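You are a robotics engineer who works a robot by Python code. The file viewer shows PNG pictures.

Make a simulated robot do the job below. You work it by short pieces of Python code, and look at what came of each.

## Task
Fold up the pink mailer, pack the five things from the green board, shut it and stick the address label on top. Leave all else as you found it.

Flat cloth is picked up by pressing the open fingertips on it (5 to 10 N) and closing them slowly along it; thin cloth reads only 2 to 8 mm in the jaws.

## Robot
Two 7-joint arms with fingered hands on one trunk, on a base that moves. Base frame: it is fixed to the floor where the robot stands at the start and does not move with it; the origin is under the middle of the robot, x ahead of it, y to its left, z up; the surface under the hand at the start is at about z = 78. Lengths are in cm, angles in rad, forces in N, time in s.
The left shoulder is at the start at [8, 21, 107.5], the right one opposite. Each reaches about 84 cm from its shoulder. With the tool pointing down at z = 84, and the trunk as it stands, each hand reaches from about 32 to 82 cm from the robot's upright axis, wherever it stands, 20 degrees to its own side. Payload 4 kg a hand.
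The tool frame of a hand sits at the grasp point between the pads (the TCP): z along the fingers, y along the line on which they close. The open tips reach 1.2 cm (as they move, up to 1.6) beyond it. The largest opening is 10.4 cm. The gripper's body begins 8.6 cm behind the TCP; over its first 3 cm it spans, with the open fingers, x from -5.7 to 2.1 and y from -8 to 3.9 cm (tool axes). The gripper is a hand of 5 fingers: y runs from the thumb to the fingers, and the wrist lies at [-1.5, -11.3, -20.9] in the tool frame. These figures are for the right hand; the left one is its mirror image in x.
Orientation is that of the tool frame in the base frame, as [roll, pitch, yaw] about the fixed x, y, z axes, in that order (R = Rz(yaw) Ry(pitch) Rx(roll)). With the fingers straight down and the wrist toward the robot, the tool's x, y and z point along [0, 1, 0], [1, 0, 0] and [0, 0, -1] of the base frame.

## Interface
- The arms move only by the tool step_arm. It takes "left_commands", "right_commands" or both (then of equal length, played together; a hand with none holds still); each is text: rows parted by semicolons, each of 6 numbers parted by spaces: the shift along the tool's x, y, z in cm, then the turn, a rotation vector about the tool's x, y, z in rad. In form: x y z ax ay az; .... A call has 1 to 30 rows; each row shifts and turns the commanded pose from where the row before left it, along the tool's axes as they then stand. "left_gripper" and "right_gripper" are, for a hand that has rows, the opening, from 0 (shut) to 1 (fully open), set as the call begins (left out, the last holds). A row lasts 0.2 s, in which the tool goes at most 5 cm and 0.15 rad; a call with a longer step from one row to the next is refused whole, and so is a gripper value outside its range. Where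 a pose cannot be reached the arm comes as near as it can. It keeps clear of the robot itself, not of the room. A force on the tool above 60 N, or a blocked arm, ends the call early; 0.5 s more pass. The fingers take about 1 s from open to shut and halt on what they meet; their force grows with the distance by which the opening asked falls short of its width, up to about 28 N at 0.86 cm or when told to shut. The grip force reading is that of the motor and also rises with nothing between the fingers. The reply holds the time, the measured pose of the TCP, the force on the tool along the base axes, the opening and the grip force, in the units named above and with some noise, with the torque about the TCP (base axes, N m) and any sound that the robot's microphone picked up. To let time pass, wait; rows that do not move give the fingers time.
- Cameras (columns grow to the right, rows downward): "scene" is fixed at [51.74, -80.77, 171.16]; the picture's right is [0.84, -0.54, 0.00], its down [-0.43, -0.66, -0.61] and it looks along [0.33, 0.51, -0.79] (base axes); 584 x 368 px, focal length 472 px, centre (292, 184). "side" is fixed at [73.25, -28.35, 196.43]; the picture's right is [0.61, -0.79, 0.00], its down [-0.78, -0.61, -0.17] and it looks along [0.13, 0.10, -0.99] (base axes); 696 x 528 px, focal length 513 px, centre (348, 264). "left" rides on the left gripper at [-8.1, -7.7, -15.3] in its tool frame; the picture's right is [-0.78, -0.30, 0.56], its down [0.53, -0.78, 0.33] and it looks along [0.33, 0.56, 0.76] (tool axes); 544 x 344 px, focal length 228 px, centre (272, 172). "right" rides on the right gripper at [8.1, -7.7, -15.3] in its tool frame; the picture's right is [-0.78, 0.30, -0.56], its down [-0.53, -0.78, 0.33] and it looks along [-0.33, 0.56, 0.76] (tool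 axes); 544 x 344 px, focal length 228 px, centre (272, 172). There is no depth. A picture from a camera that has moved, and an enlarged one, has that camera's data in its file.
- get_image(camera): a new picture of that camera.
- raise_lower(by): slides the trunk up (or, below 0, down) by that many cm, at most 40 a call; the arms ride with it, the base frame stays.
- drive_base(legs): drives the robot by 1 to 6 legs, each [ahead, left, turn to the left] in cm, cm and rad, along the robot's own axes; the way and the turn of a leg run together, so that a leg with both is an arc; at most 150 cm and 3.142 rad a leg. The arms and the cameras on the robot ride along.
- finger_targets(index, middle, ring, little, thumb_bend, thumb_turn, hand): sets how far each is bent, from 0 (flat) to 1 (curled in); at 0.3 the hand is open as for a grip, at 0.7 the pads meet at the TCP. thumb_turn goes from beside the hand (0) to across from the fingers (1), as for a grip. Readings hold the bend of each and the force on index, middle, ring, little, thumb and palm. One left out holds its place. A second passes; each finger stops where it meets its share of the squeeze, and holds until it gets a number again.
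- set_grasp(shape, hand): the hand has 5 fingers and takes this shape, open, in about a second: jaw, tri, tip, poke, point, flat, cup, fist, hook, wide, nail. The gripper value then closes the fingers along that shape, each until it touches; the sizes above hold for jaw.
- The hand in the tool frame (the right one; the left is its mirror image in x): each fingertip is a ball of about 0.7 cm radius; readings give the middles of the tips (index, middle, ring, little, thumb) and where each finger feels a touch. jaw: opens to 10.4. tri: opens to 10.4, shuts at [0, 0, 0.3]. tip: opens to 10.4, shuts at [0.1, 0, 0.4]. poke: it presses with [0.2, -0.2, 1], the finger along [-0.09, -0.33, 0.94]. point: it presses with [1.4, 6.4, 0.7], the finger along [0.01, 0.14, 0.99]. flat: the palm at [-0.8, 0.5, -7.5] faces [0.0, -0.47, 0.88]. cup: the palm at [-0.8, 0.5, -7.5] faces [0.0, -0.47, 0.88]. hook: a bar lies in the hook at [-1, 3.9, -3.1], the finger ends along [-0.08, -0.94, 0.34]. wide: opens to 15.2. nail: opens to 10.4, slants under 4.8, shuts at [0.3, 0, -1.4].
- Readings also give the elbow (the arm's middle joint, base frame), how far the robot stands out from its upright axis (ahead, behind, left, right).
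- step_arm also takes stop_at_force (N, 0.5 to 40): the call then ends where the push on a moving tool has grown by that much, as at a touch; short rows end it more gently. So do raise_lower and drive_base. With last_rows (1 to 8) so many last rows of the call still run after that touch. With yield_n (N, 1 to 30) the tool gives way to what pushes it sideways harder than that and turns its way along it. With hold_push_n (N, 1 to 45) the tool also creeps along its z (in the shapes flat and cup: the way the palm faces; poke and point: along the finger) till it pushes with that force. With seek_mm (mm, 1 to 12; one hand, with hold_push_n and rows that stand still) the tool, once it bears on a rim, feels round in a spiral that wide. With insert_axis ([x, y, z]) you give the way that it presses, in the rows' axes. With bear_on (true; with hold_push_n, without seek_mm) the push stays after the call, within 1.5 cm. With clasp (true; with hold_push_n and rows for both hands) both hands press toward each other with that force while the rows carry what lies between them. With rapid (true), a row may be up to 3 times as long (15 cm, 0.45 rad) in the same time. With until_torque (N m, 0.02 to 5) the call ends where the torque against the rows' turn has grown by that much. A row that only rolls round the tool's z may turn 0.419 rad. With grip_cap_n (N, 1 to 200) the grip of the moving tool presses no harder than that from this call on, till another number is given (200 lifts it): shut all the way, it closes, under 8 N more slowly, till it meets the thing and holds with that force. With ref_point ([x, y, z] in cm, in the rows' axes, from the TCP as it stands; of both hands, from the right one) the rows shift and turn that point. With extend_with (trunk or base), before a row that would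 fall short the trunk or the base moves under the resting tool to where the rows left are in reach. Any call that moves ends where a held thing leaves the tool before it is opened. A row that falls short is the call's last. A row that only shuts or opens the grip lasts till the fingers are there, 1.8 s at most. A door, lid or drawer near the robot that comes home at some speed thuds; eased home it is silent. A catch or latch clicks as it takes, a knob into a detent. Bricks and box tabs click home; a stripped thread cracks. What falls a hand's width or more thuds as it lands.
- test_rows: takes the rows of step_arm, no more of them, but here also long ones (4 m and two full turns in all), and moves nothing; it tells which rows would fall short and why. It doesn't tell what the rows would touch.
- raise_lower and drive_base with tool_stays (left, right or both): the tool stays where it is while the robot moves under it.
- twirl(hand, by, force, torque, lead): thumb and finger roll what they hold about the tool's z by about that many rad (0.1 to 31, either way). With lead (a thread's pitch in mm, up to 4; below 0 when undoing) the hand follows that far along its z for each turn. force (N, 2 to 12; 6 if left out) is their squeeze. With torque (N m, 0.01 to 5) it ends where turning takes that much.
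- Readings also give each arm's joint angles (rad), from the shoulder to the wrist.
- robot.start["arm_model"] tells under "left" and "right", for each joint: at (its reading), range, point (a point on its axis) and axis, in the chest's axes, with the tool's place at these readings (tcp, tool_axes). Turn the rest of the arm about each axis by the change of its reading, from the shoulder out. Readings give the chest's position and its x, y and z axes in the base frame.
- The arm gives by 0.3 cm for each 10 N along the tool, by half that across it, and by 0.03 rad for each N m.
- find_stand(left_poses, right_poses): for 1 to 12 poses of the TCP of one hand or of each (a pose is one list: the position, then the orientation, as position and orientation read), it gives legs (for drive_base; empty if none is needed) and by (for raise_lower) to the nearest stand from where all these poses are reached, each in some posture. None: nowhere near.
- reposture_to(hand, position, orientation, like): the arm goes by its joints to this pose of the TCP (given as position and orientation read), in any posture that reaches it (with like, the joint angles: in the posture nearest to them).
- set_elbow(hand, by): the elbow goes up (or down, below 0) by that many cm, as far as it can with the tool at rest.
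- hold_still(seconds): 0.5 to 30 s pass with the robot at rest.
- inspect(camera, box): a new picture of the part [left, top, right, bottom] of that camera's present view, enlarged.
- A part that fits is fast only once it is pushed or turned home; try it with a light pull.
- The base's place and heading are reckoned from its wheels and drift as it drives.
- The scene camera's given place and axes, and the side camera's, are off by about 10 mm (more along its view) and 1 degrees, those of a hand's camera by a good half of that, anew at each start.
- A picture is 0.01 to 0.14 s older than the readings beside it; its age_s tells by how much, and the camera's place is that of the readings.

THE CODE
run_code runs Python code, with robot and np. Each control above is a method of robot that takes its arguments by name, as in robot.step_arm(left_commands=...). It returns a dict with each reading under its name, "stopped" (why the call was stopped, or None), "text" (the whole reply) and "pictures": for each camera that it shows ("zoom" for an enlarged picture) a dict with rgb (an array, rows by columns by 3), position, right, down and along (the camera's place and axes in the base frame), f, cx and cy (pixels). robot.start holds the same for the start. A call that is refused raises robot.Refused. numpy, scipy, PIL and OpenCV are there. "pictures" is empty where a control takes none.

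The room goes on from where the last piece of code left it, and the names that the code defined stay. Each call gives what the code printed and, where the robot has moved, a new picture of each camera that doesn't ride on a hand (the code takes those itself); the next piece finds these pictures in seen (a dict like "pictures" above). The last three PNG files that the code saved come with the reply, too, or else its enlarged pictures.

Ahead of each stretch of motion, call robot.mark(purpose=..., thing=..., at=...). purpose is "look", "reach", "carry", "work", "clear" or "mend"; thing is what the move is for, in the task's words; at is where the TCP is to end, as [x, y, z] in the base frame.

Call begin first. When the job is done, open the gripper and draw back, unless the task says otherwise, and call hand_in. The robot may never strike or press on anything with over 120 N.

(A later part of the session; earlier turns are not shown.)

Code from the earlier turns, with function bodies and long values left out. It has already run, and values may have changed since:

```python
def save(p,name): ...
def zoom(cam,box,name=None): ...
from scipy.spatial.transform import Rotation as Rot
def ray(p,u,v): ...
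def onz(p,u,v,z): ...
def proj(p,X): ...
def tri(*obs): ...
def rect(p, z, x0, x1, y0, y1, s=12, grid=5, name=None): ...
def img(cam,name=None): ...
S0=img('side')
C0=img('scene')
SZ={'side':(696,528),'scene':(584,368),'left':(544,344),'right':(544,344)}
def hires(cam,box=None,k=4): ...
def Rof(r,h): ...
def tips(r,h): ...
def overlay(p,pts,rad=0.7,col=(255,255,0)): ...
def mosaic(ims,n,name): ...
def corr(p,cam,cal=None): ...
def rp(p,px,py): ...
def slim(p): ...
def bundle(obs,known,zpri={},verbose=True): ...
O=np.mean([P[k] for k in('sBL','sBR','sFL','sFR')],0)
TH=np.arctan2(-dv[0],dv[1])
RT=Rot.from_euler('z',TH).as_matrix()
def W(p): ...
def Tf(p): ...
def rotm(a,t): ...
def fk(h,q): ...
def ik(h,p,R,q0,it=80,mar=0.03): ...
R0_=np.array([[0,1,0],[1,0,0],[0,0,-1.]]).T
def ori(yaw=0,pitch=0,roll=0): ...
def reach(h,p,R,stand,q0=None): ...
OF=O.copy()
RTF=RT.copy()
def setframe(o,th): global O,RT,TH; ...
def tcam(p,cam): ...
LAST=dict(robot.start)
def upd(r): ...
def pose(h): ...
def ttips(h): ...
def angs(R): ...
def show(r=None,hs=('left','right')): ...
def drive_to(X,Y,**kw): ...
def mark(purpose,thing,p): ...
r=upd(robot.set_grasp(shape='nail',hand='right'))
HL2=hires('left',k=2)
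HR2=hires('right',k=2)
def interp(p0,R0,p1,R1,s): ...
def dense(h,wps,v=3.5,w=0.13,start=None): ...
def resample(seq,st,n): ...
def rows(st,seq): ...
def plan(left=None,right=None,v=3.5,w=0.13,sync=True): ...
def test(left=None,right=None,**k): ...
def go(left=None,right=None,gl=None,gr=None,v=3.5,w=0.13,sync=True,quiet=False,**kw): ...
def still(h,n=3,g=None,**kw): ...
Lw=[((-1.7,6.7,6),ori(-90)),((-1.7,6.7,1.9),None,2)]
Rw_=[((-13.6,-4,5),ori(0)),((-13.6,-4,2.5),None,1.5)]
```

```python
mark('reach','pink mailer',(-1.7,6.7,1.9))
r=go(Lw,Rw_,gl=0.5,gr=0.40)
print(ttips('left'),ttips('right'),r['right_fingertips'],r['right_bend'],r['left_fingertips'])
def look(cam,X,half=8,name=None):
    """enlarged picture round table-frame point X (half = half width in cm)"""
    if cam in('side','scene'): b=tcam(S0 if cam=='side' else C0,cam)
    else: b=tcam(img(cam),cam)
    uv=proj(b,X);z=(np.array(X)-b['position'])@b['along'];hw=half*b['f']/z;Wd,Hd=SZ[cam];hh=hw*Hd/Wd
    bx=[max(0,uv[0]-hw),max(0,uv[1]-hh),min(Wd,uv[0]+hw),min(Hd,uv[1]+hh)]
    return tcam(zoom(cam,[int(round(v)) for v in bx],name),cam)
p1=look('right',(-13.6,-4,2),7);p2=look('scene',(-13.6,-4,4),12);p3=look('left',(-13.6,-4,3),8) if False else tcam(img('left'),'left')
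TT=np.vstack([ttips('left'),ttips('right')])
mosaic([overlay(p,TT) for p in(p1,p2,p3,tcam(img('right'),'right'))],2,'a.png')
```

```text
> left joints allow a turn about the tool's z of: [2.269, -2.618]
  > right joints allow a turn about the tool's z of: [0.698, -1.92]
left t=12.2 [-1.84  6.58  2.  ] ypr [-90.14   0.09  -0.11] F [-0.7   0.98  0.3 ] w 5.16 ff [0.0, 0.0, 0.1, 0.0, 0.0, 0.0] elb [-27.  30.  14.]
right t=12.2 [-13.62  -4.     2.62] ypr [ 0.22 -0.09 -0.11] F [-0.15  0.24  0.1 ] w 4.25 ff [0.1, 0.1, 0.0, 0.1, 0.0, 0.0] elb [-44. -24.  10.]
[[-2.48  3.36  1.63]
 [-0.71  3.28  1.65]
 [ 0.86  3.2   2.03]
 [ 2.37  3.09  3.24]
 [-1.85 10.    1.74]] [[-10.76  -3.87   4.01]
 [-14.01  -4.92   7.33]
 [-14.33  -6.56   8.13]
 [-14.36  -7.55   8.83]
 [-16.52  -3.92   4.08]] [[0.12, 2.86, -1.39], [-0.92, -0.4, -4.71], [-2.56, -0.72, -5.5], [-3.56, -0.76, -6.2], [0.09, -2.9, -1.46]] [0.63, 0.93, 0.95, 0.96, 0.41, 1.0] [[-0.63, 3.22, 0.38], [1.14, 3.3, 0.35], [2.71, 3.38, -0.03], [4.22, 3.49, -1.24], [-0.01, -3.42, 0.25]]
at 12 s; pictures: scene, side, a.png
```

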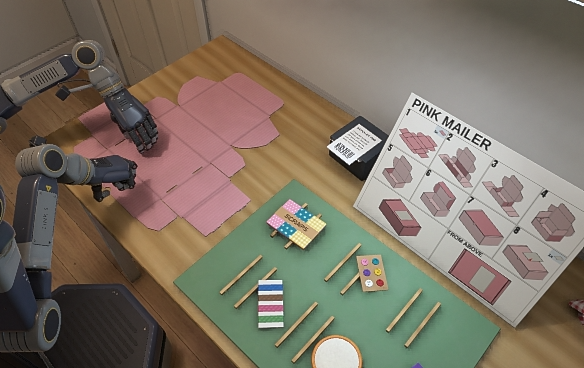

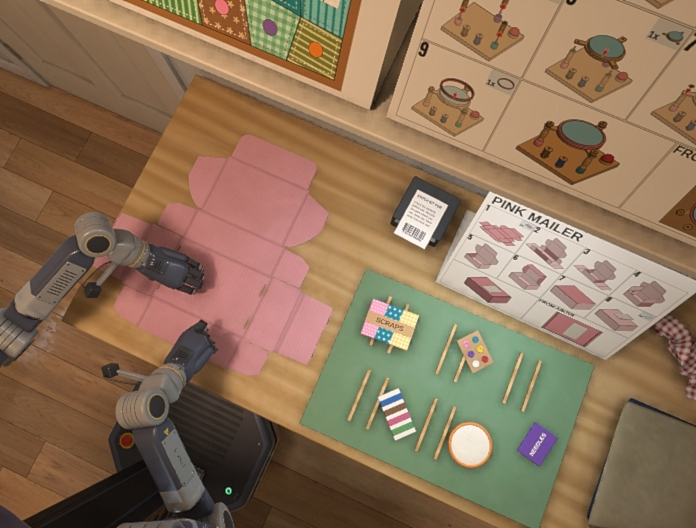

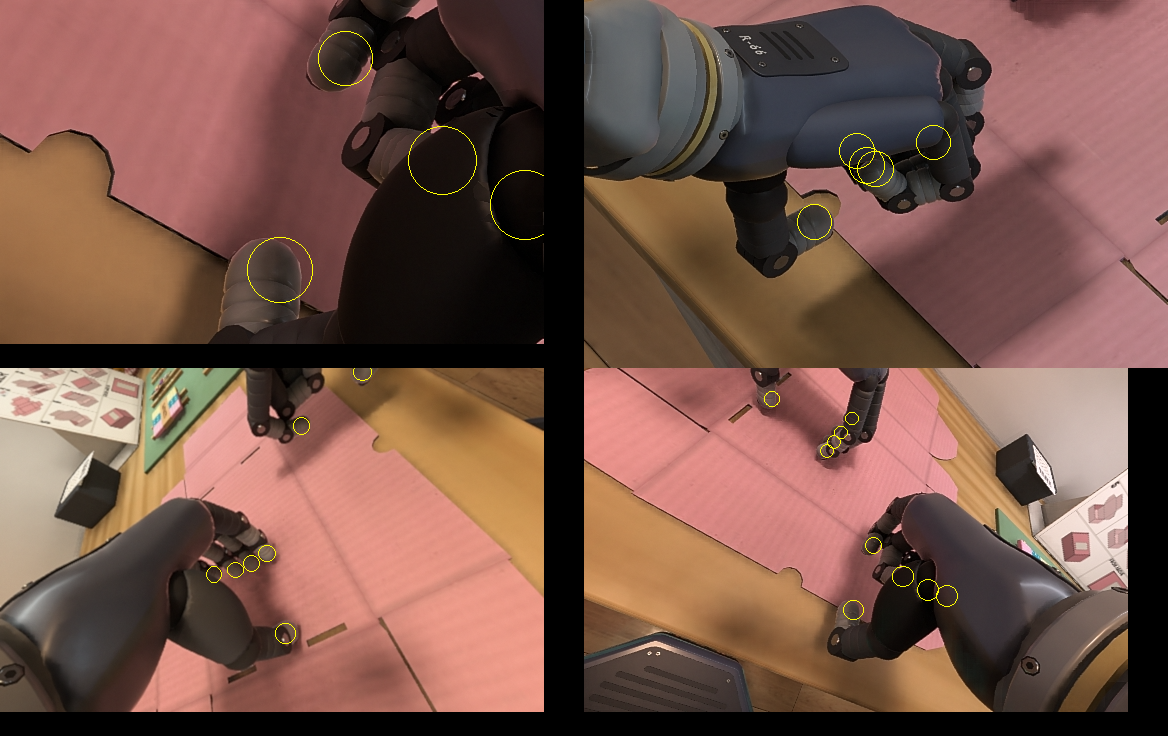

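```python
mark('work','pink mailer',(-1.8,6.6,1.2))
r=still('left',3,hold_push_n=12,bear_on=True);print(ttips('left'))
p1=look('scene',(-16.5,-4,4),8);p2=look('right',(-16.5,-4,4),3.5);p3=look('left',(-11,-4,4),5);p4=look('side',(-15,-4,3),12)
TT=np.vstack([ttips('left'),ttips('right')])
mosaic([overlay(p,TT,0.05) for p in(p1,p2,p3,p4)],2,'a.png')
```

```text
> left_touch: [[-0.95, 3.51, 1.17], [0.7, 3.2, 1.23], -, -, [-0.42, -3.78, 1.07]]
  > left joints allow a turn about the tool's z of: [2.269, -2.618]
left t=13.0 [-1.86  6.7   1.52] ypr [-90.14   0.26   0.11] F [ 0.54 -0.33 14.1 ] w 5.18 ff [6.9, 0.9, 0.0, 0.1, 6.3, 0.0] elb [-27.  29.  13.]
[[-2.5   3.48  1.15]
 [-0.73  3.4   1.19]
 [ 0.84  3.31  1.57]
 [ 2.35  3.21  2.78]
 [-1.86 10.12  1.25]]
at 13 s; pictures: scene, side, a.png
```

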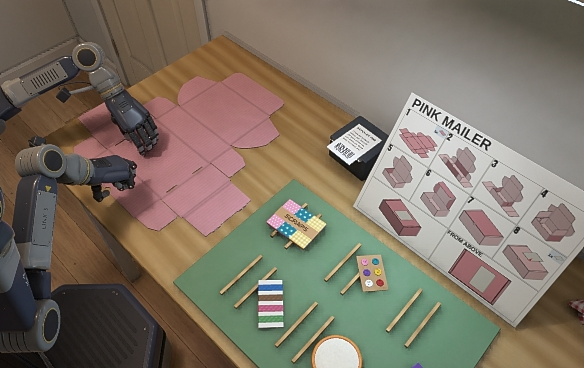

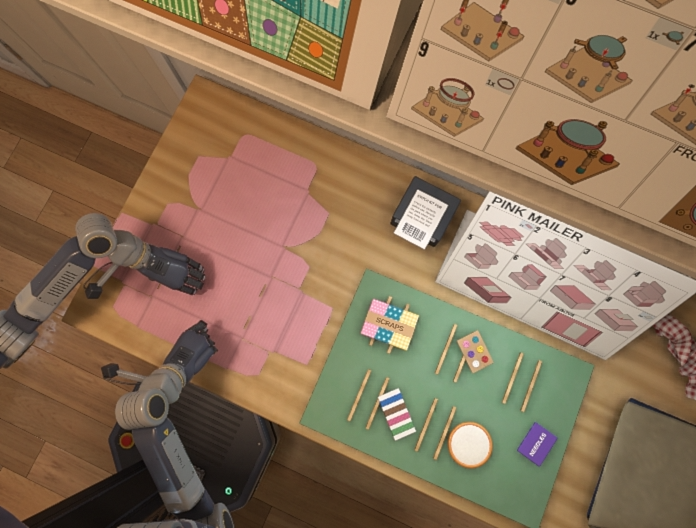

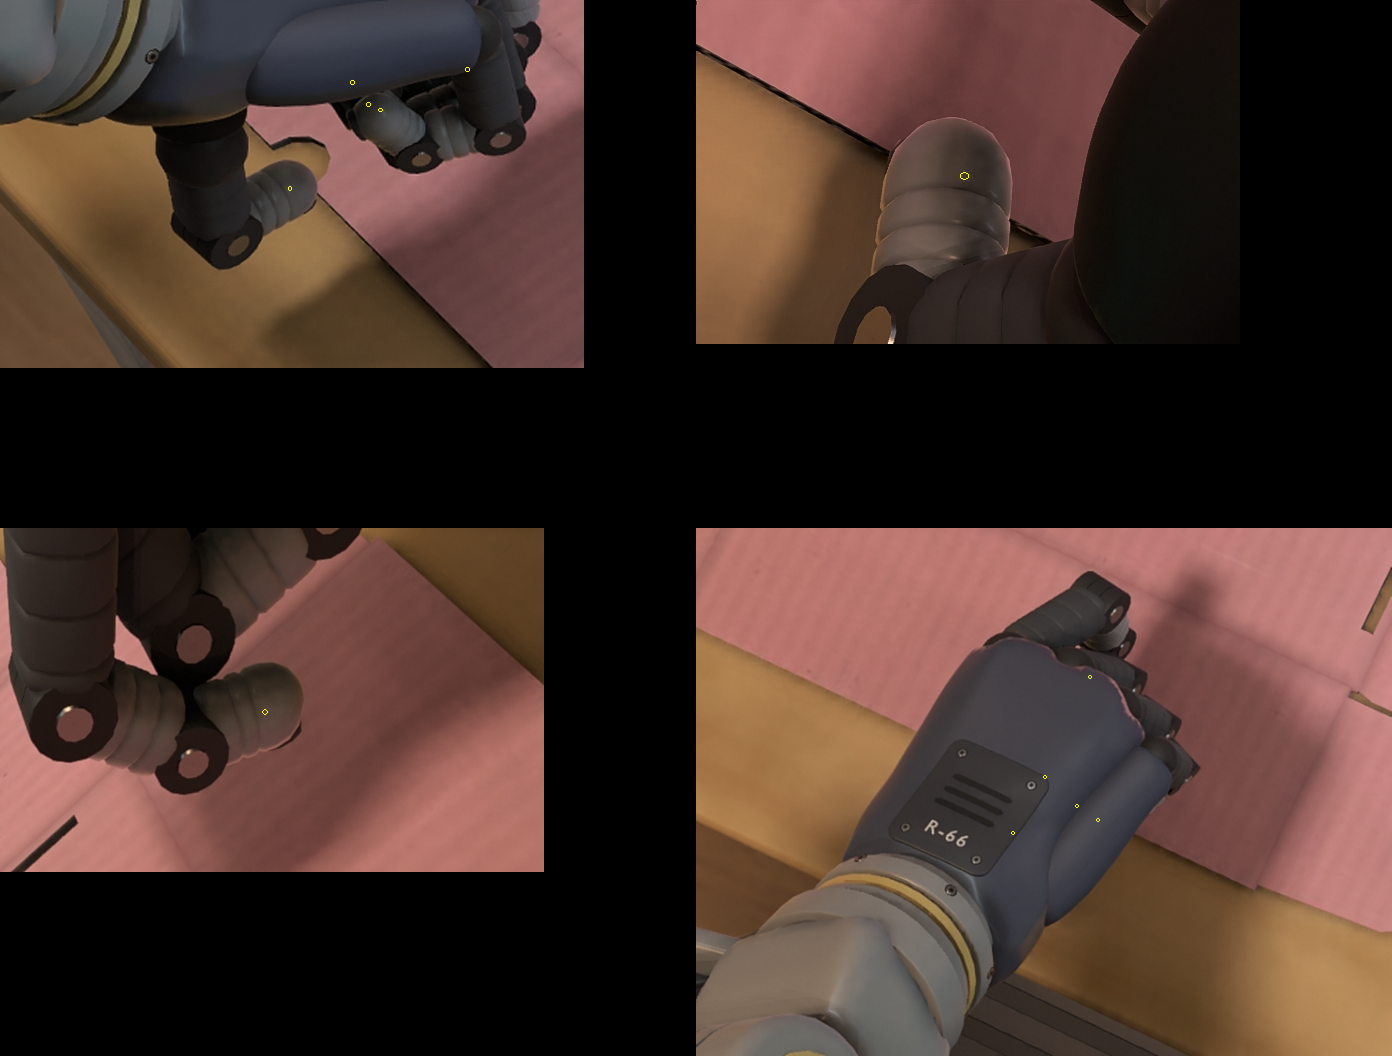

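```python
mark('reach','pink mailer front wall',(-13.6,-4,-0.2))
r=go(right=[((-13.7,-4,0.35),ori(0,4),1.2)],quiet=True)
r=still('right',2,hold_push_n=3);print(ttips('right'),r['right_fingertips'])
show(None,['left'])
p1=look('scene',(-16,-4,1),6);p2=look('right',(-16,-4,0.5),3.5)
mosaic([overlay(p,ttips('right'),0.05) for p in(p1,p2)],2,'a.png')
```

```text
> left_touch: [[-0.98, 3.45, 1.25], [0.81, 3.26, 1.19], -, -, [-0.39, -3.77, 1.23]]
  > right joints allow a turn about the tool's z of: [0.873, -2.269]
right t=14.7 [-13.78  -4.03  -0.04] ypr [-0.4   3.82 -0.11] F [-0.19  0.97 -1.2 ] w 4.25 ff [0.0, 0.1, 0.0, 0.0, 0.0, 0.1] elb [-47. -26.  10.]
[[-11.02  -3.92   1.54]
 [-14.5   -4.93   4.63]
 [-14.89  -6.57   5.41]
 [-14.98  -7.57   6.1 ]
 [-16.77  -3.91   1.22]] [[0.12, 2.86, -1.39], [-0.92, -0.4, -4.71], [-2.56, -0.72, -5.5], [-3.56, -0.76, -6.2], [0.09, -2.9, -1.46]]
left t=14.7 [-1.84  6.72  1.56] ypr [-89.97   0.15   0.  ] F [-1.21  0.08 12.2 ] w 5.2 ff [2.5, 1.9, 0.1, 0.1, 7.8, 0.0] elb [-27.  29.  13.]
at 15 s; pictures: scene, side, a.png
```

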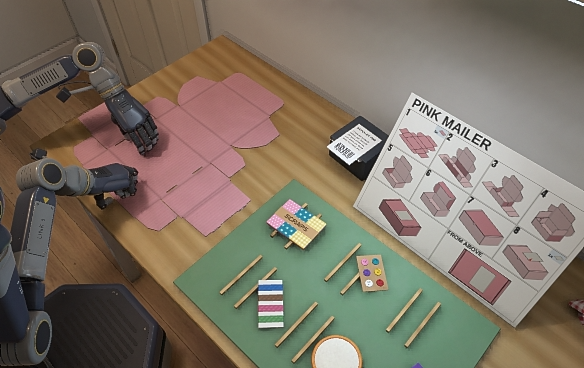

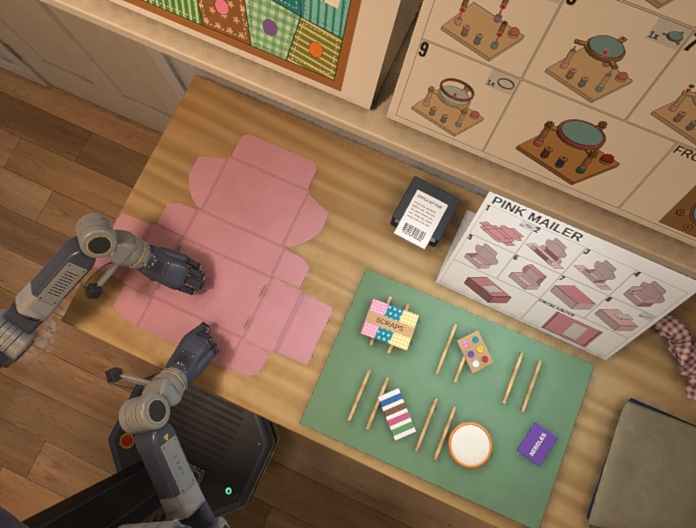

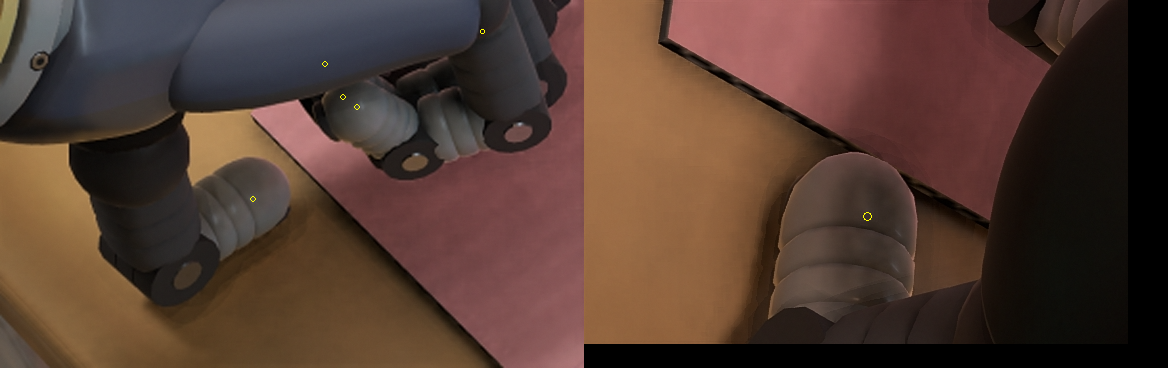

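```python
r=still('right',4,hold_push_n=3);print(ttips('right')[[0,4]])
p,R=pose('right')
mark('work','pink mailer front wall',p+[1.0,0,0])
r=go(right=[(p+[1.0,0,0],None,0.25)],hold_push_n=3);print(ttips('right')[[0,4]])
p1=look('scene',(-16,-4,1),6);p2=look('right',(-16,-4,0.5),3.5)
mosaic([overlay(p,ttips('right'),0.05) for p in(p1,p2)],2,'a.png')
```

```text
> left_touch: [[-0.99, 3.53, 1.15], [0.79, 3.24, 1.23], -, -, [-0.35, -3.81, 1.19]]
  > right joints allow a turn about the tool's z of: [0.873, -2.269]
right t=15.7 [-13.64  -3.92  -0.45] ypr [-0.4   3.82 -0.11] F [0.32 0.95 0.2 ] w 4.25 ff [0.0, 0.0, 0.0, 0.0, 0.0, 0.1] elb [-46. -26.  11.]
[[-10.87  -3.82   1.13]
 [-16.63  -3.8    0.81]]
  > left_touch: [[-1.0, 3.54, 1.17], [0.74, 3.19, 1.08], -, -, [-0.1, -3.91, 1.08]]
  > right_touch: [[0.5, 2.39, -0.62], -, -, -, [-0.03, -2.52, -0.68]]
  > right joints allow a turn about the tool's z of: [0.873, -2.269]
right t=17.0 [-12.81  -3.79  -0.44] ypr [-0.29  3.82 -0.06] F [-5.57  0.78  4.1 ] w 4.09 ff [1.3, 0.1, 0.1, 0.0, 5.8, 0.0] elb [-46. -25.  10.]
[[-10.22  -3.71   1.14]
 [-15.73  -3.58   0.86]]
at 17 s; pictures: scene, side, a.png
```

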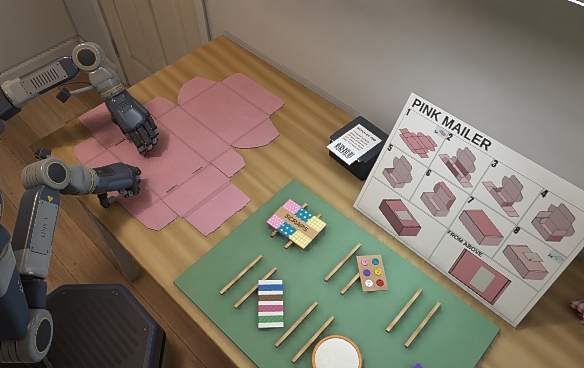

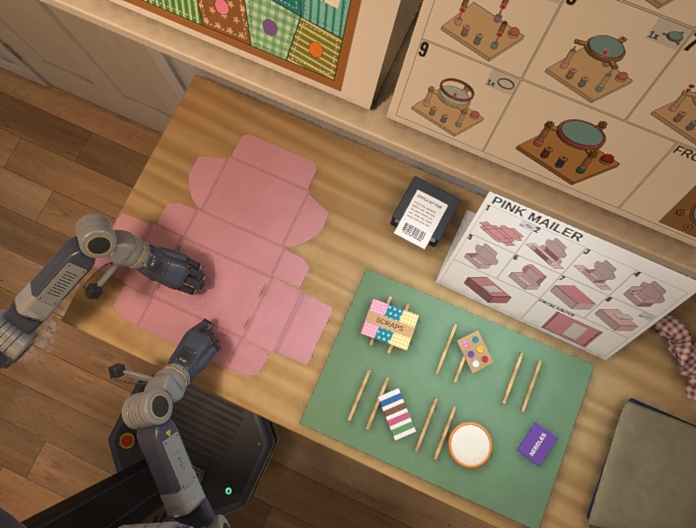

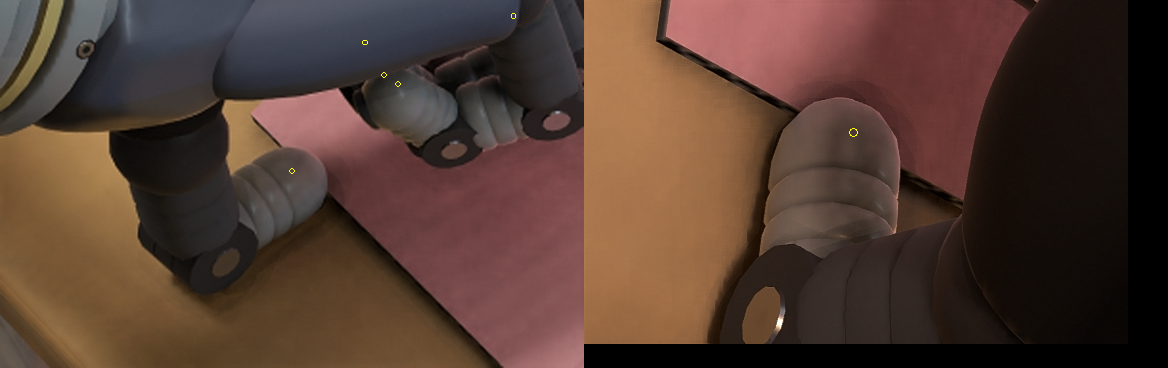

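```python
def arc(c,axis,p0,degs,shrink=0):
    c=np.array(c,float);v=np.array(p0,float)-c;ax=np.array(axis,float);out=[]
    for i,a in enumerate(degs):
        u=rotm(ax,np.radians(a))@v;rad=u-ax*(u@ax);out.append(c+u-rad/np.linalg.norm(rad)*shrink*(i+1)/len(degs))
    return out
def touch(h):
    for l in LAST['text'].split('\n'):
        if l.startswith(h+'_touch'):
            p,R=pose(h);L=eval(l.split(':')[1].replace(' -,',' None,').replace('[-,','[None,').replace(' -]',' None]'))
            return [None if t is None else p+R@np.array(t) for t in L]
p,R=pose('right');n0=touch('right')[4];off=p-n0;print(n0)
pts=arc((-7.7,0,0.2),(0,1,0),n0,[3,7,12,18,24,30])
mark('work','pink mailer front wall',pts[-1]+off)
r=go(right=[(q+off,None,5) for q in pts]);print(ttips('right')[[0,4]],touch('right'))
p1=look('scene',(-13,-6,3),12);p2=tcam(img('right'),'right');p3=tcam(img('left'),'left')
mosaic([overlay(p,ttips('right'),0.05) for p in(p1,p2,p3)],2,'a.png')
```

```text
[-15.37  -3.81   0.07]
  > left_touch: [[-1.03, 3.54, 1.2], [0.79, 3.23, 1.2], -, -, [-0.53, -3.8, 1.22]]
  > right joints allow a turn about the tool's z of: [0.873, -4.712]
right t=18.7 [-11.79  -3.68   3.38] ypr [-0.35  3.93 -0.06] F [-0.97 -0.19  0.2 ] w 4.26 ff [0.0, 0.1, 0.0, 0.0, 0.0, 0.1] elb [-44. -24.  10.]
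[[ -9.12  -3.59   4.93]
 [-14.8   -3.52   4.7 ]] None
at 19 s; pictures: scene, side, a.png
```

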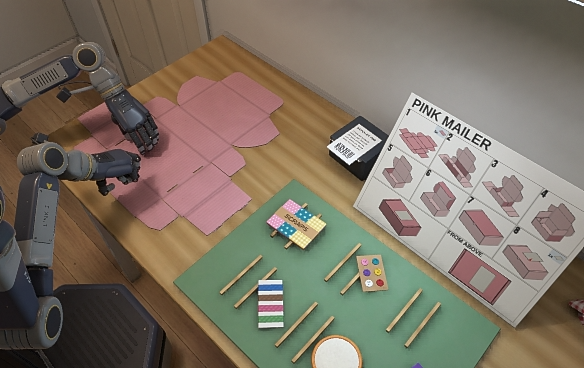

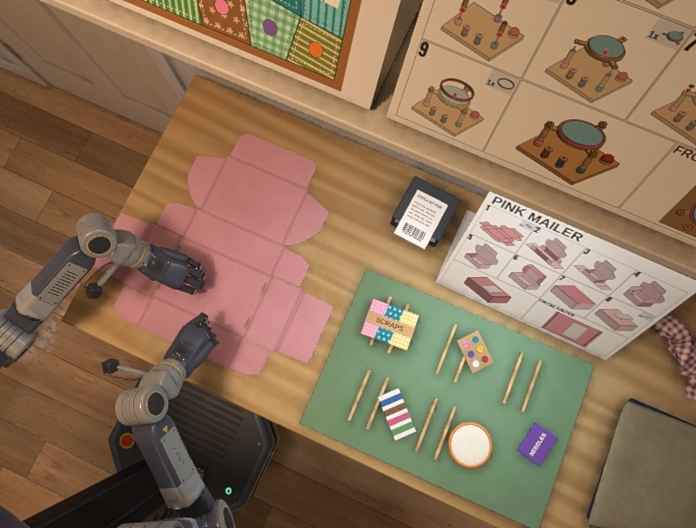

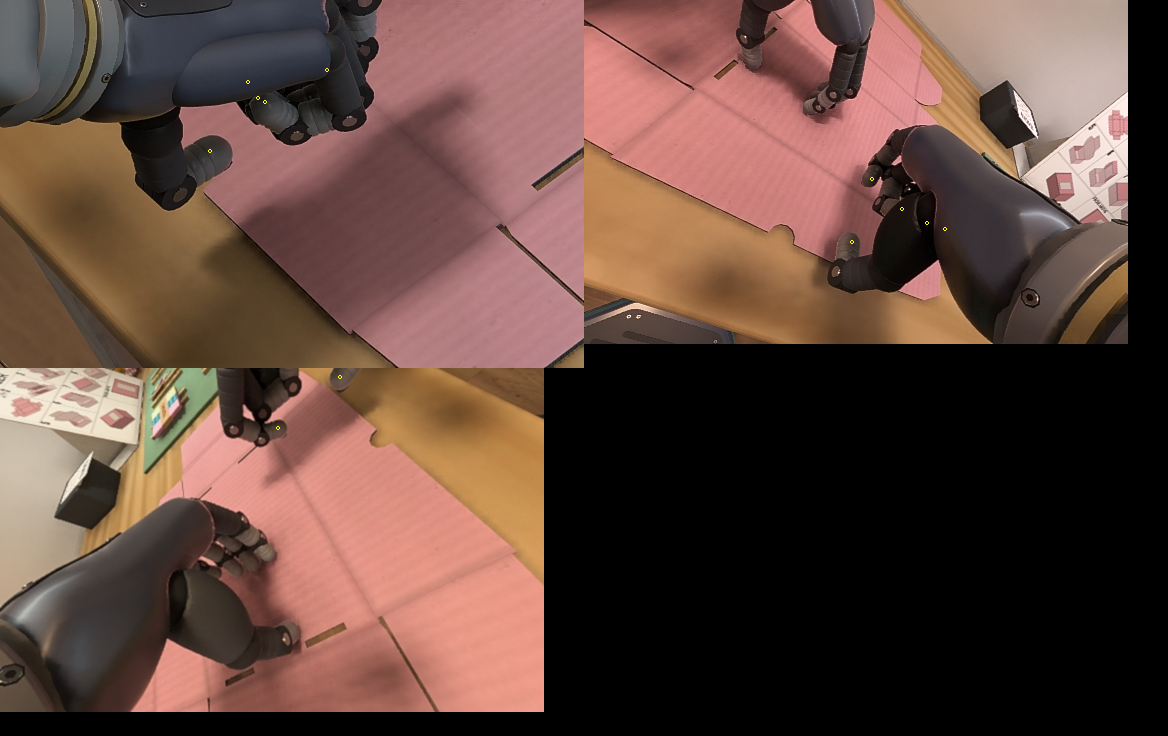

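```python
HS2=tcam(hires('side',[80,120,350,390],k=4),'side');HC2=tcam(hires('scene',[60,60,300,250],k=4),'scene')
rect(HS2,0.2,-22,40,-32,34,s=20,grid=2,name='a.png')
rect(HC2,0.2,-22,10,-32,34,s=20,grid=2,name='b.png')
look('right',(-15.3,6,0),7,'c.png');
```

```text
at 19 s; pictures: a.png, b.png, c.png
```

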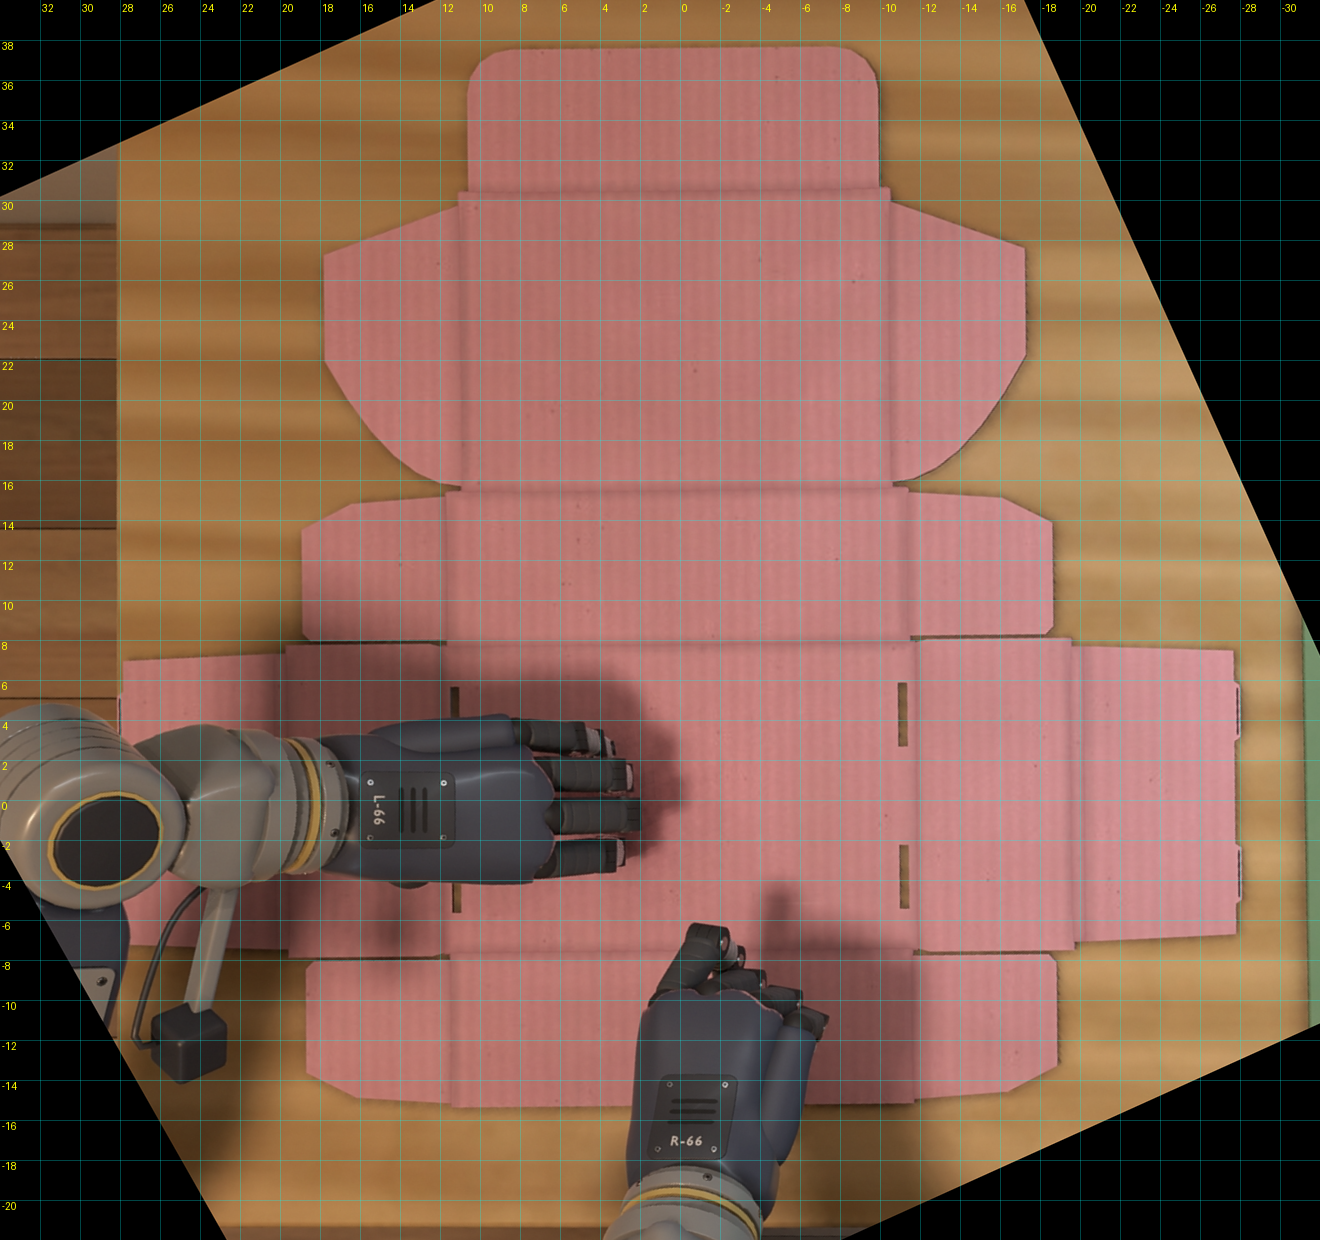

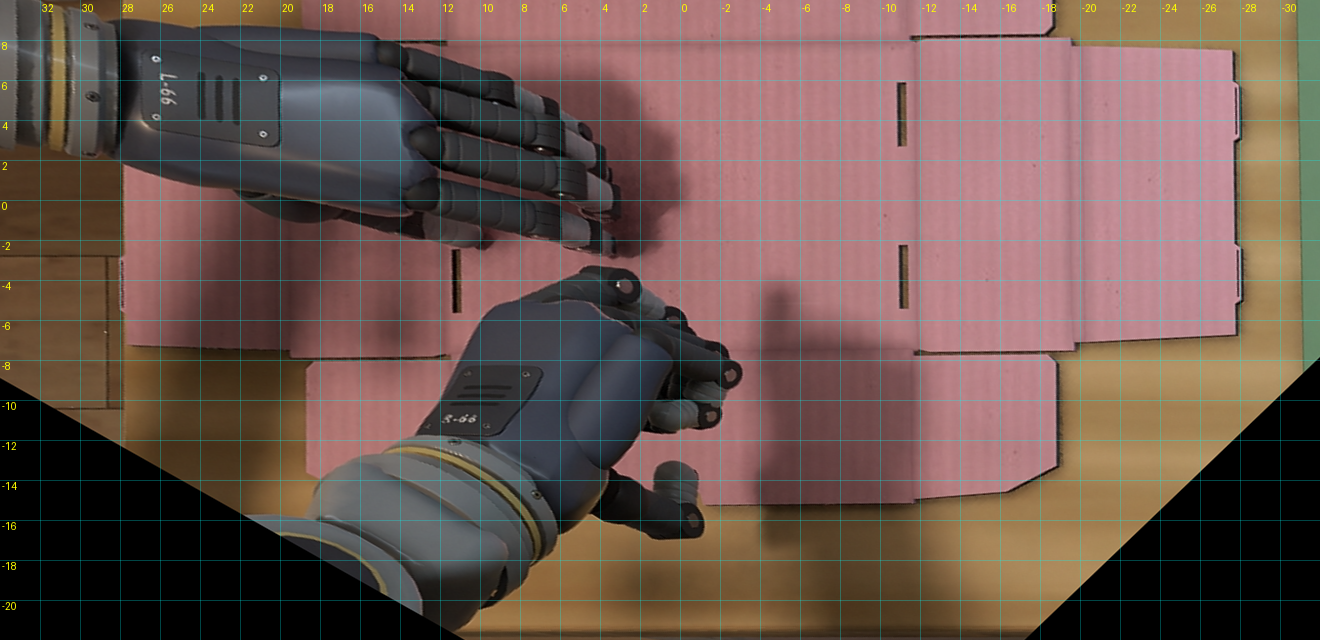

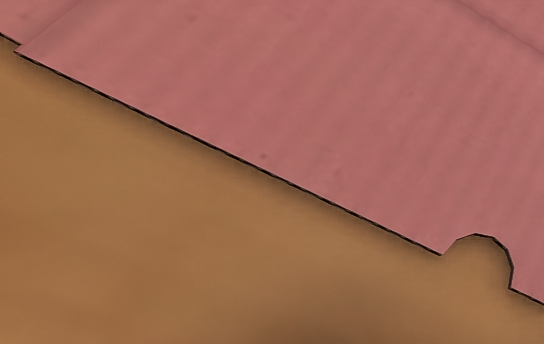

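```python
def tcp_for(h,i,X,R): return np.array(X,float)-R@np.array(LAST[h+'_fingertips'][i])
r=still('left',2,hold_push_n=18,bear_on=True)
R1=ori(40,6);a=tcp_for('right',4,(-16.4,-3,1.6),R1);b=tcp_for('right',4,(-16.3,-3,0.85),R1)
mark('mend','pink mailer front wall',b)
r=go(right=[(a,R1),(b,None,0.4)],quiet=True)
r=still('right',2,hold_push_n=2);print(ttips('right')[[0,4]],touch('right'))
```

```text
> left_touch: [[-0.96, 3.56, 1.24], [0.76, 3.2, 1.2], -, -, [-0.57, -3.76, 1.2]]
  > left joints allow a turn about the tool's z of: [2.269, -2.618]
left t=19.6 [-1.85  6.65  1.41] ypr [-90.25   0.66   0.23] F [ 0.06  0.7  18.9 ] w 5.1 ff [4.0, 3.1, 0.1, 0.0, 12.4, 0.0] elb [-27.  29.  13.]
  > left_touch: [[-0.99, 3.51, 1.12], [0.86, 3.25, 1.2], -, -, [-0.38, -3.84, 1.14]]
  > right_touch: [-, -, -, -, [-0.18, -3.08, -0.7]]
  > right joints allow a turn about the tool's z of: [1.571, -4.189]
right t=22.5 [-13.9   -1.35  -0.29] ypr [40.38  5.94  0.06] F [-0.72  0.88  2.1 ] w 4.16 ff [0.0, 0.0, 0.0, 0.0, 3.3, 0.0] elb [-48. -26.  11.]
[[-11.98   0.42   1.35]
 [-16.26  -3.2    0.88]] [None, None, None, None, array([-16.18,  -3.52,   0.09])]
at 23 s; pictures: scene, side
```

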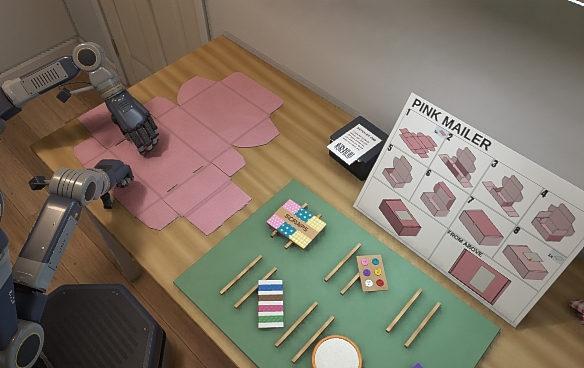

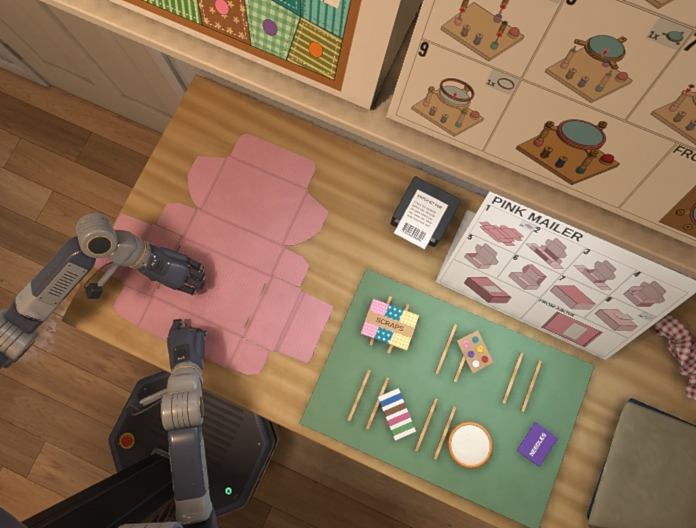

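```python
p,R=pose('right');ax=R.T@np.array([1.,0,0])
mark('work','pink mailer front wall',p+[0.7,0,0])
try:
    r=go(right=[(p+[0.4,0,0.02],None,0.2),(p+[0.4,0,0.02],None),(p+[0.4,0,0.02],None),(p+[0.4,0,0.02],None),(p+[0.4,0,0.02],None)],hold_push_n=6,insert_axis=[float(v) for v in ax])
    print(ttips('right')[[0,4]],touch('right'),r['right_fingertips'])
except robot.Refused as e: print('refused',e)
p1=look('scene',(-16,-3,1),6);p2=look('right',(-16,-3,0.5),3.5)
mosaic([overlay(p,ttips('right'),0.05) for p in(p1,p2)],2,'a.png')
```

```text
> left_touch: [[-1.0, 3.46, 1.27], [0.79, 3.17, 1.22], -, -, [-0.41, -3.78, 1.17]]
  > right_touch: [-, -, -, -, [-0.12, -2.69, -0.94]]
  > right joints allow a turn about the tool's z of: [1.571, -4.014]
right t=24.4 [-13.3   -1.51  -0.43] ypr [40.31  5.71  0.17] F [-5.07 -1.08  2.4 ] w 4.3 ff [0.0, 0.0, 0.1, 0.0, 8.9, 0.1] elb [-48. -25.  11.]
[[-11.37   0.26   1.2 ]
 [-15.72  -3.3    0.8 ]] [None, None, None, None, array([-15.34,  -3.4 ,   0.24])] [[0.1, 2.77, -1.36], [-0.92, -0.4, -4.71], [-2.56, -0.72, -5.5], [-3.56, -0.76, -6.2], [0.2, -2.86, -1.52]]
at 24 s; pictures: scene, side, a.png
```

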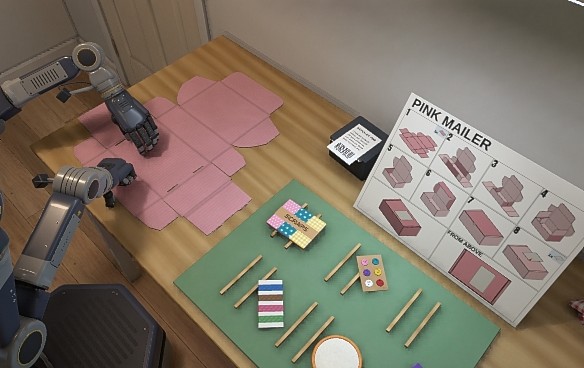

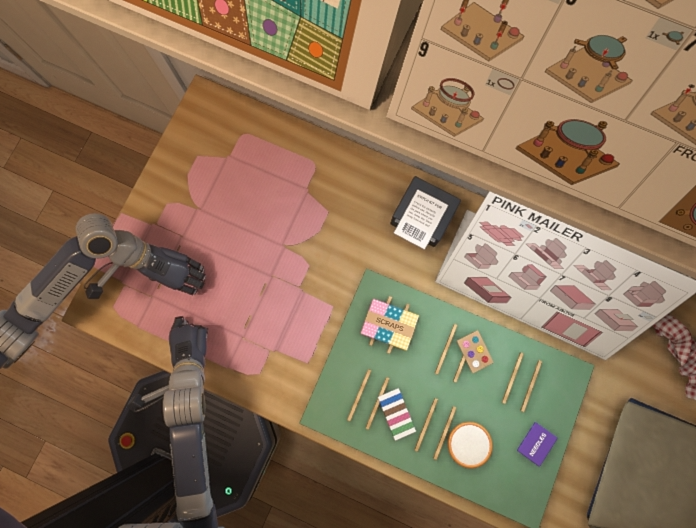

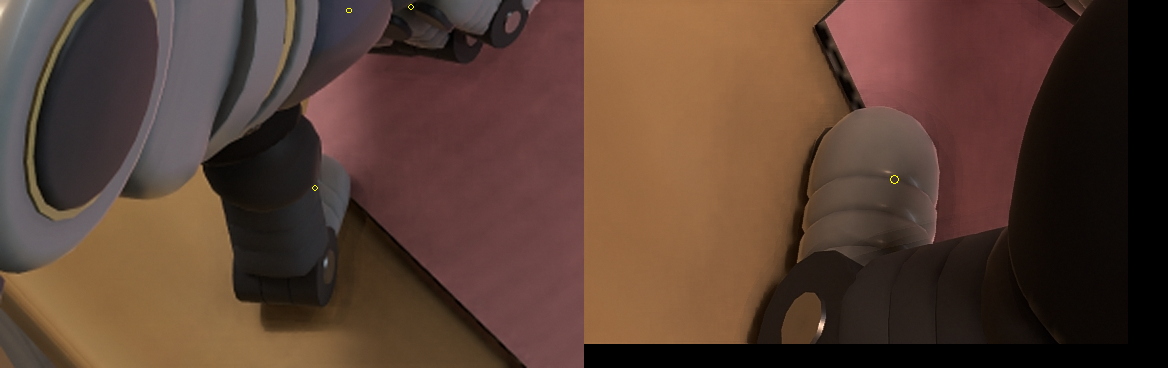

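```python
p,R=pose('right');ax=R.T@np.array([1.,0,-0.1]);ax/=np.linalg.norm(ax)
mark('work','pink mailer front wall',p+[0.15,0,1.5])
r=go(right=[(p+[0.0,0,0.15],None),(p+[0.02,0,0.4],None),(p+[0.05,0,0.75],None),(p+[0.1,0,1.1],None),(p+[0.17,0,1.5],None)],hold_push_n=6,insert_axis=[float(v) for v in ax])
print(ttips('right')[[0,4]],touch('right'),r['right_fingertips'])
p1=look('scene',(-15,-8,1),10);p2=look('right',(-16,-3,1.5),3.5)
mosaic([overlay(p,ttips('right'),0.05) for p in(p1,p2)],2,'a.png')
```

```text
> left_touch: [[-0.96, 3.55, 1.26], [0.82, 3.18, 1.21], -, -, [-0.38, -3.82, 1.17]]
  > right_touch: [-, -, -, -, [-0.08, -2.41, -0.84]]
  > right joints allow a turn about the tool's z of: [1.571, -1.571]
right t=25.9 [-13.16  -1.61   0.83] ypr [40.31  5.71  0.17] F [-3.53 -1.95 -2.1 ] w 4.26 ff [0.0, 0.0, 0.0, 0.0, 8.9, 0.0] elb [-47. -25.  11.]
[[-11.22   0.16   2.46]
 [-15.75  -3.37   2.02]] [None, None, None, None, array([-15.  ,  -3.27,   1.43])] [[0.1, 2.77, -1.36], [-0.92, -0.4, -4.71], [-2.56, -0.72, -5.5], [-3.56, -0.76, -6.2], [0.33, -2.98, -1.49]]
at 26 s; pictures: scene, side, a.png
```

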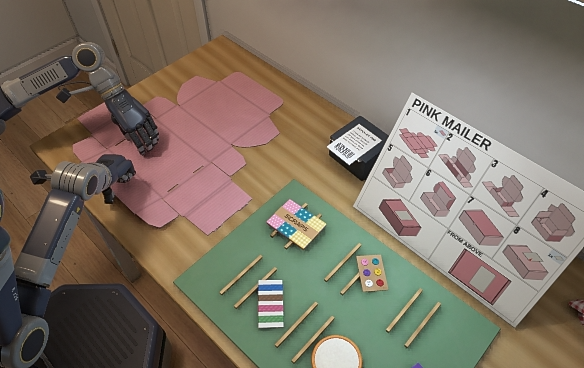

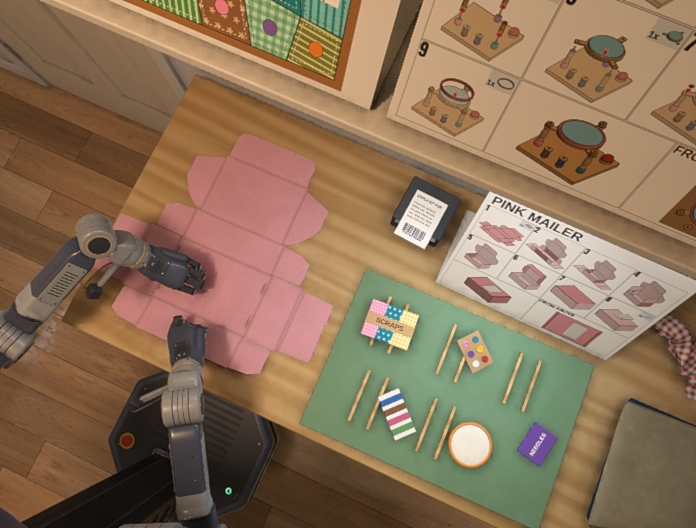

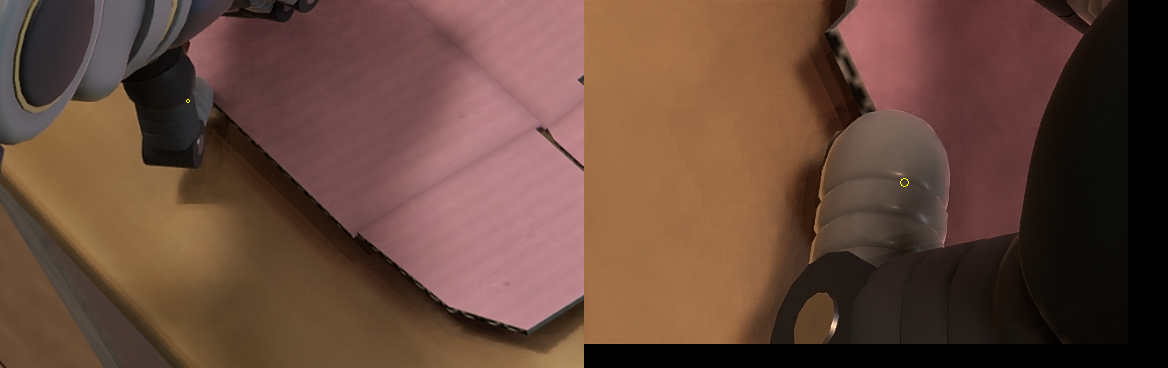

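```python
def crank(h,n,c,axis,degs,frac):
    p,R=pose(h);pts=arc(c,axis,n,degs);out=[]
    for q,a in zip(pts,degs):
        Q=rotm(np.array(axis,float),np.radians(a*frac));out.append((q+Q@(p-n),Q@R,5))
    return out
n=np.array([-15.15,-3.3,1.4]);wp=crank('right',n,(-7.55,0,0.2),(0,1,0),[3,7,12,17,22,27,32,37,41,45],0.45)
print(LAST['right_joint angles']);test(right=wp[-1:])
p,R=pose('right');a=np.radians(20);ax=R.T@np.array([np.cos(a),0,-np.sin(a)])
mark('work','pink mailer front wall',wp[-1][0])
r=go(right=wp,hold_push_n=5,insert_axis=[float(v) for v in ax])
print(ttips('right')[[0,4]],touch('right'),r['right_fingertips'],wp[-1][0])
p1=look('scene',(-12,-8,4),14);p2=tcam(img('right'),'right');p3=tcam(img('left'),'left')
mosaic([overlay(p,ttips('right'),0.05) for p in(p1,p2,p3)],2,'a.png')
```

```text
[-0.464, -0.216, -0.049, 2.058, 0.143, -1.112, -0.216]
every row is in reach
right fingertips at the last pose, as now bent (base frame): [[59.1, 4.9, 84.3], [58.9, 1.7, 87.8], [60.1, 0.5, 88.2], [61.1, -0.2, 88.7], [55.6, 0.5, 85.4]]
  > left_touch: [[-1.01, 3.48, 1.17], [0.73, 3.19, 1.2], -, -, [-0.3, -3.83, 1.09]]
  > right_touch: [-, -, -, -, [-0.02, -2.24, -0.8]]
  > right joints allow a turn about the tool's z of: [3.665, -3.316]
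right t=28.4 [-10.15  -1.5    5.23] ypr [40.8  -9.25 13.06] F [-1.92  0.14 -2.6 ] w 4.25 ff [0.0, 0.1, 0.0, 0.0, 3.6, 0.0] elb [-35. -19.  10.]
[[ -7.78   0.27   6.11]
 [-12.01  -3.23   7.3 ]] [None, None, None, None, array([-11.6 ,  -3.02,   6.35])] [[0.1, 2.77, -1.36], [-0.92, -0.4, -4.71], [-2.56, -0.72, -5.5], [-3.56, -0.76, -6.2], [0.28, -2.84, -1.61]] [-10.41  -1.61   5.2 ]
at 28 s; pictures: scene, side, a.png
```

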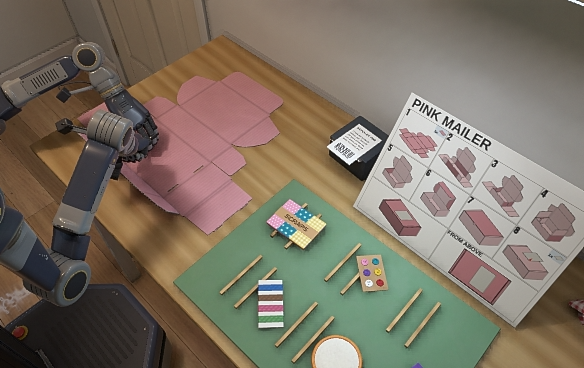

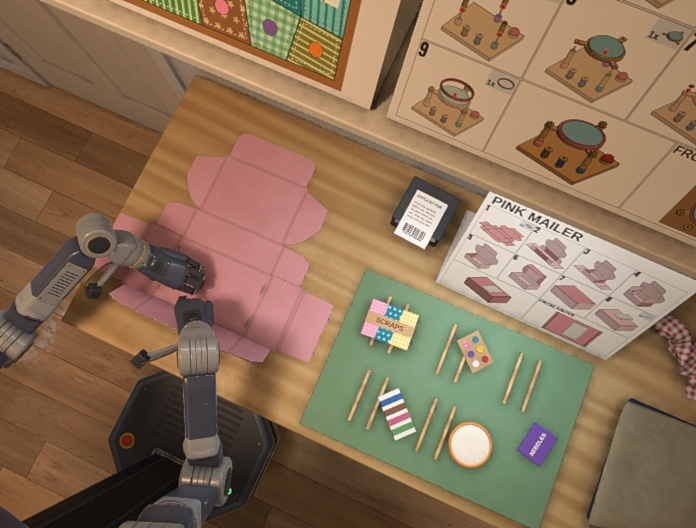

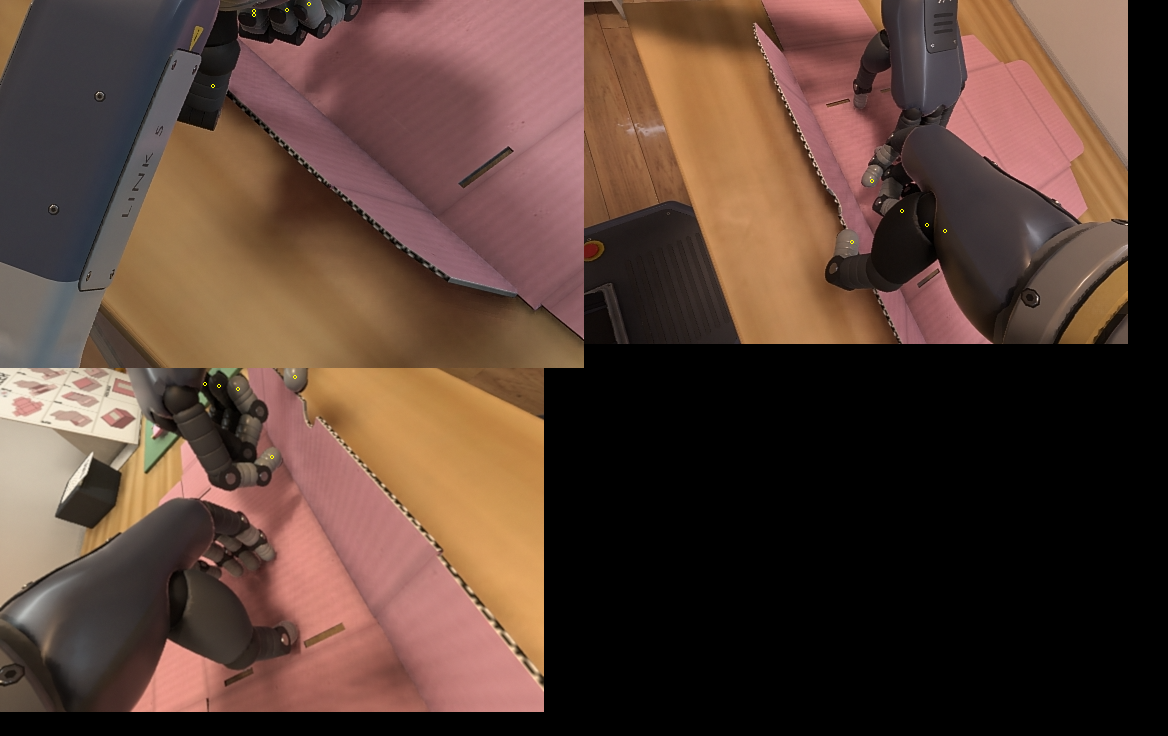

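```python
n=touch('right')[4];wp=crank('right',n,(-7.55,0,0.2),(0,1,0),[-6,-12,-18,-24],0.8)
mark('work','pink mailer front wall',wp[-1][0])
r=go(right=wp+[wp[-1],wp[-1]])
print(ttips('right')[[0,4]],touch('right'),r['right_fingertips'],wp[-1][0])
p1=look('scene',(-12,-12,4),14);p2=look('right',ttips('right')[4],5);p3=tcam(img('left'),'left')
mosaic([overlay(p,ttips('right'),0.05) for p in(p1,p2,p3)],2,'a.png')
```

```text
> left_touch: [[-0.99, 3.46, 1.11], [0.79, 3.14, 1.17], -, -, [-0.41, -3.74, 1.14]]
  > right_touch: [-, -, -, -, [-0.06, -2.26, -0.83]]
  > right joints allow a turn about the tool's z of: [1.571, -4.014]
right t=29.9 [-11.97  -1.23   3.78] ypr [40.15  5.3   0.63] F [ 0.45  0.61 -0.9 ] w 4.24 ff [0.0, 0.0, 0.0, 0.1, 0.8, 0.1] elb [-44. -24.  10.]
[[-10.01   0.54   5.39]
 [-14.39  -2.95   5.07]] [None, None, None, None, array([-13.7 ,  -2.78,   4.4 ])] [[0.1, 2.77, -1.36], [-0.92, -0.4, -4.71], [-2.56, -0.72, -5.5], [-3.56, -0.76, -6.2], [0.26, -2.83, -1.56]] [-12.01  -1.5    3.59]
at 30 s; pictures: scene, side, a.png
```

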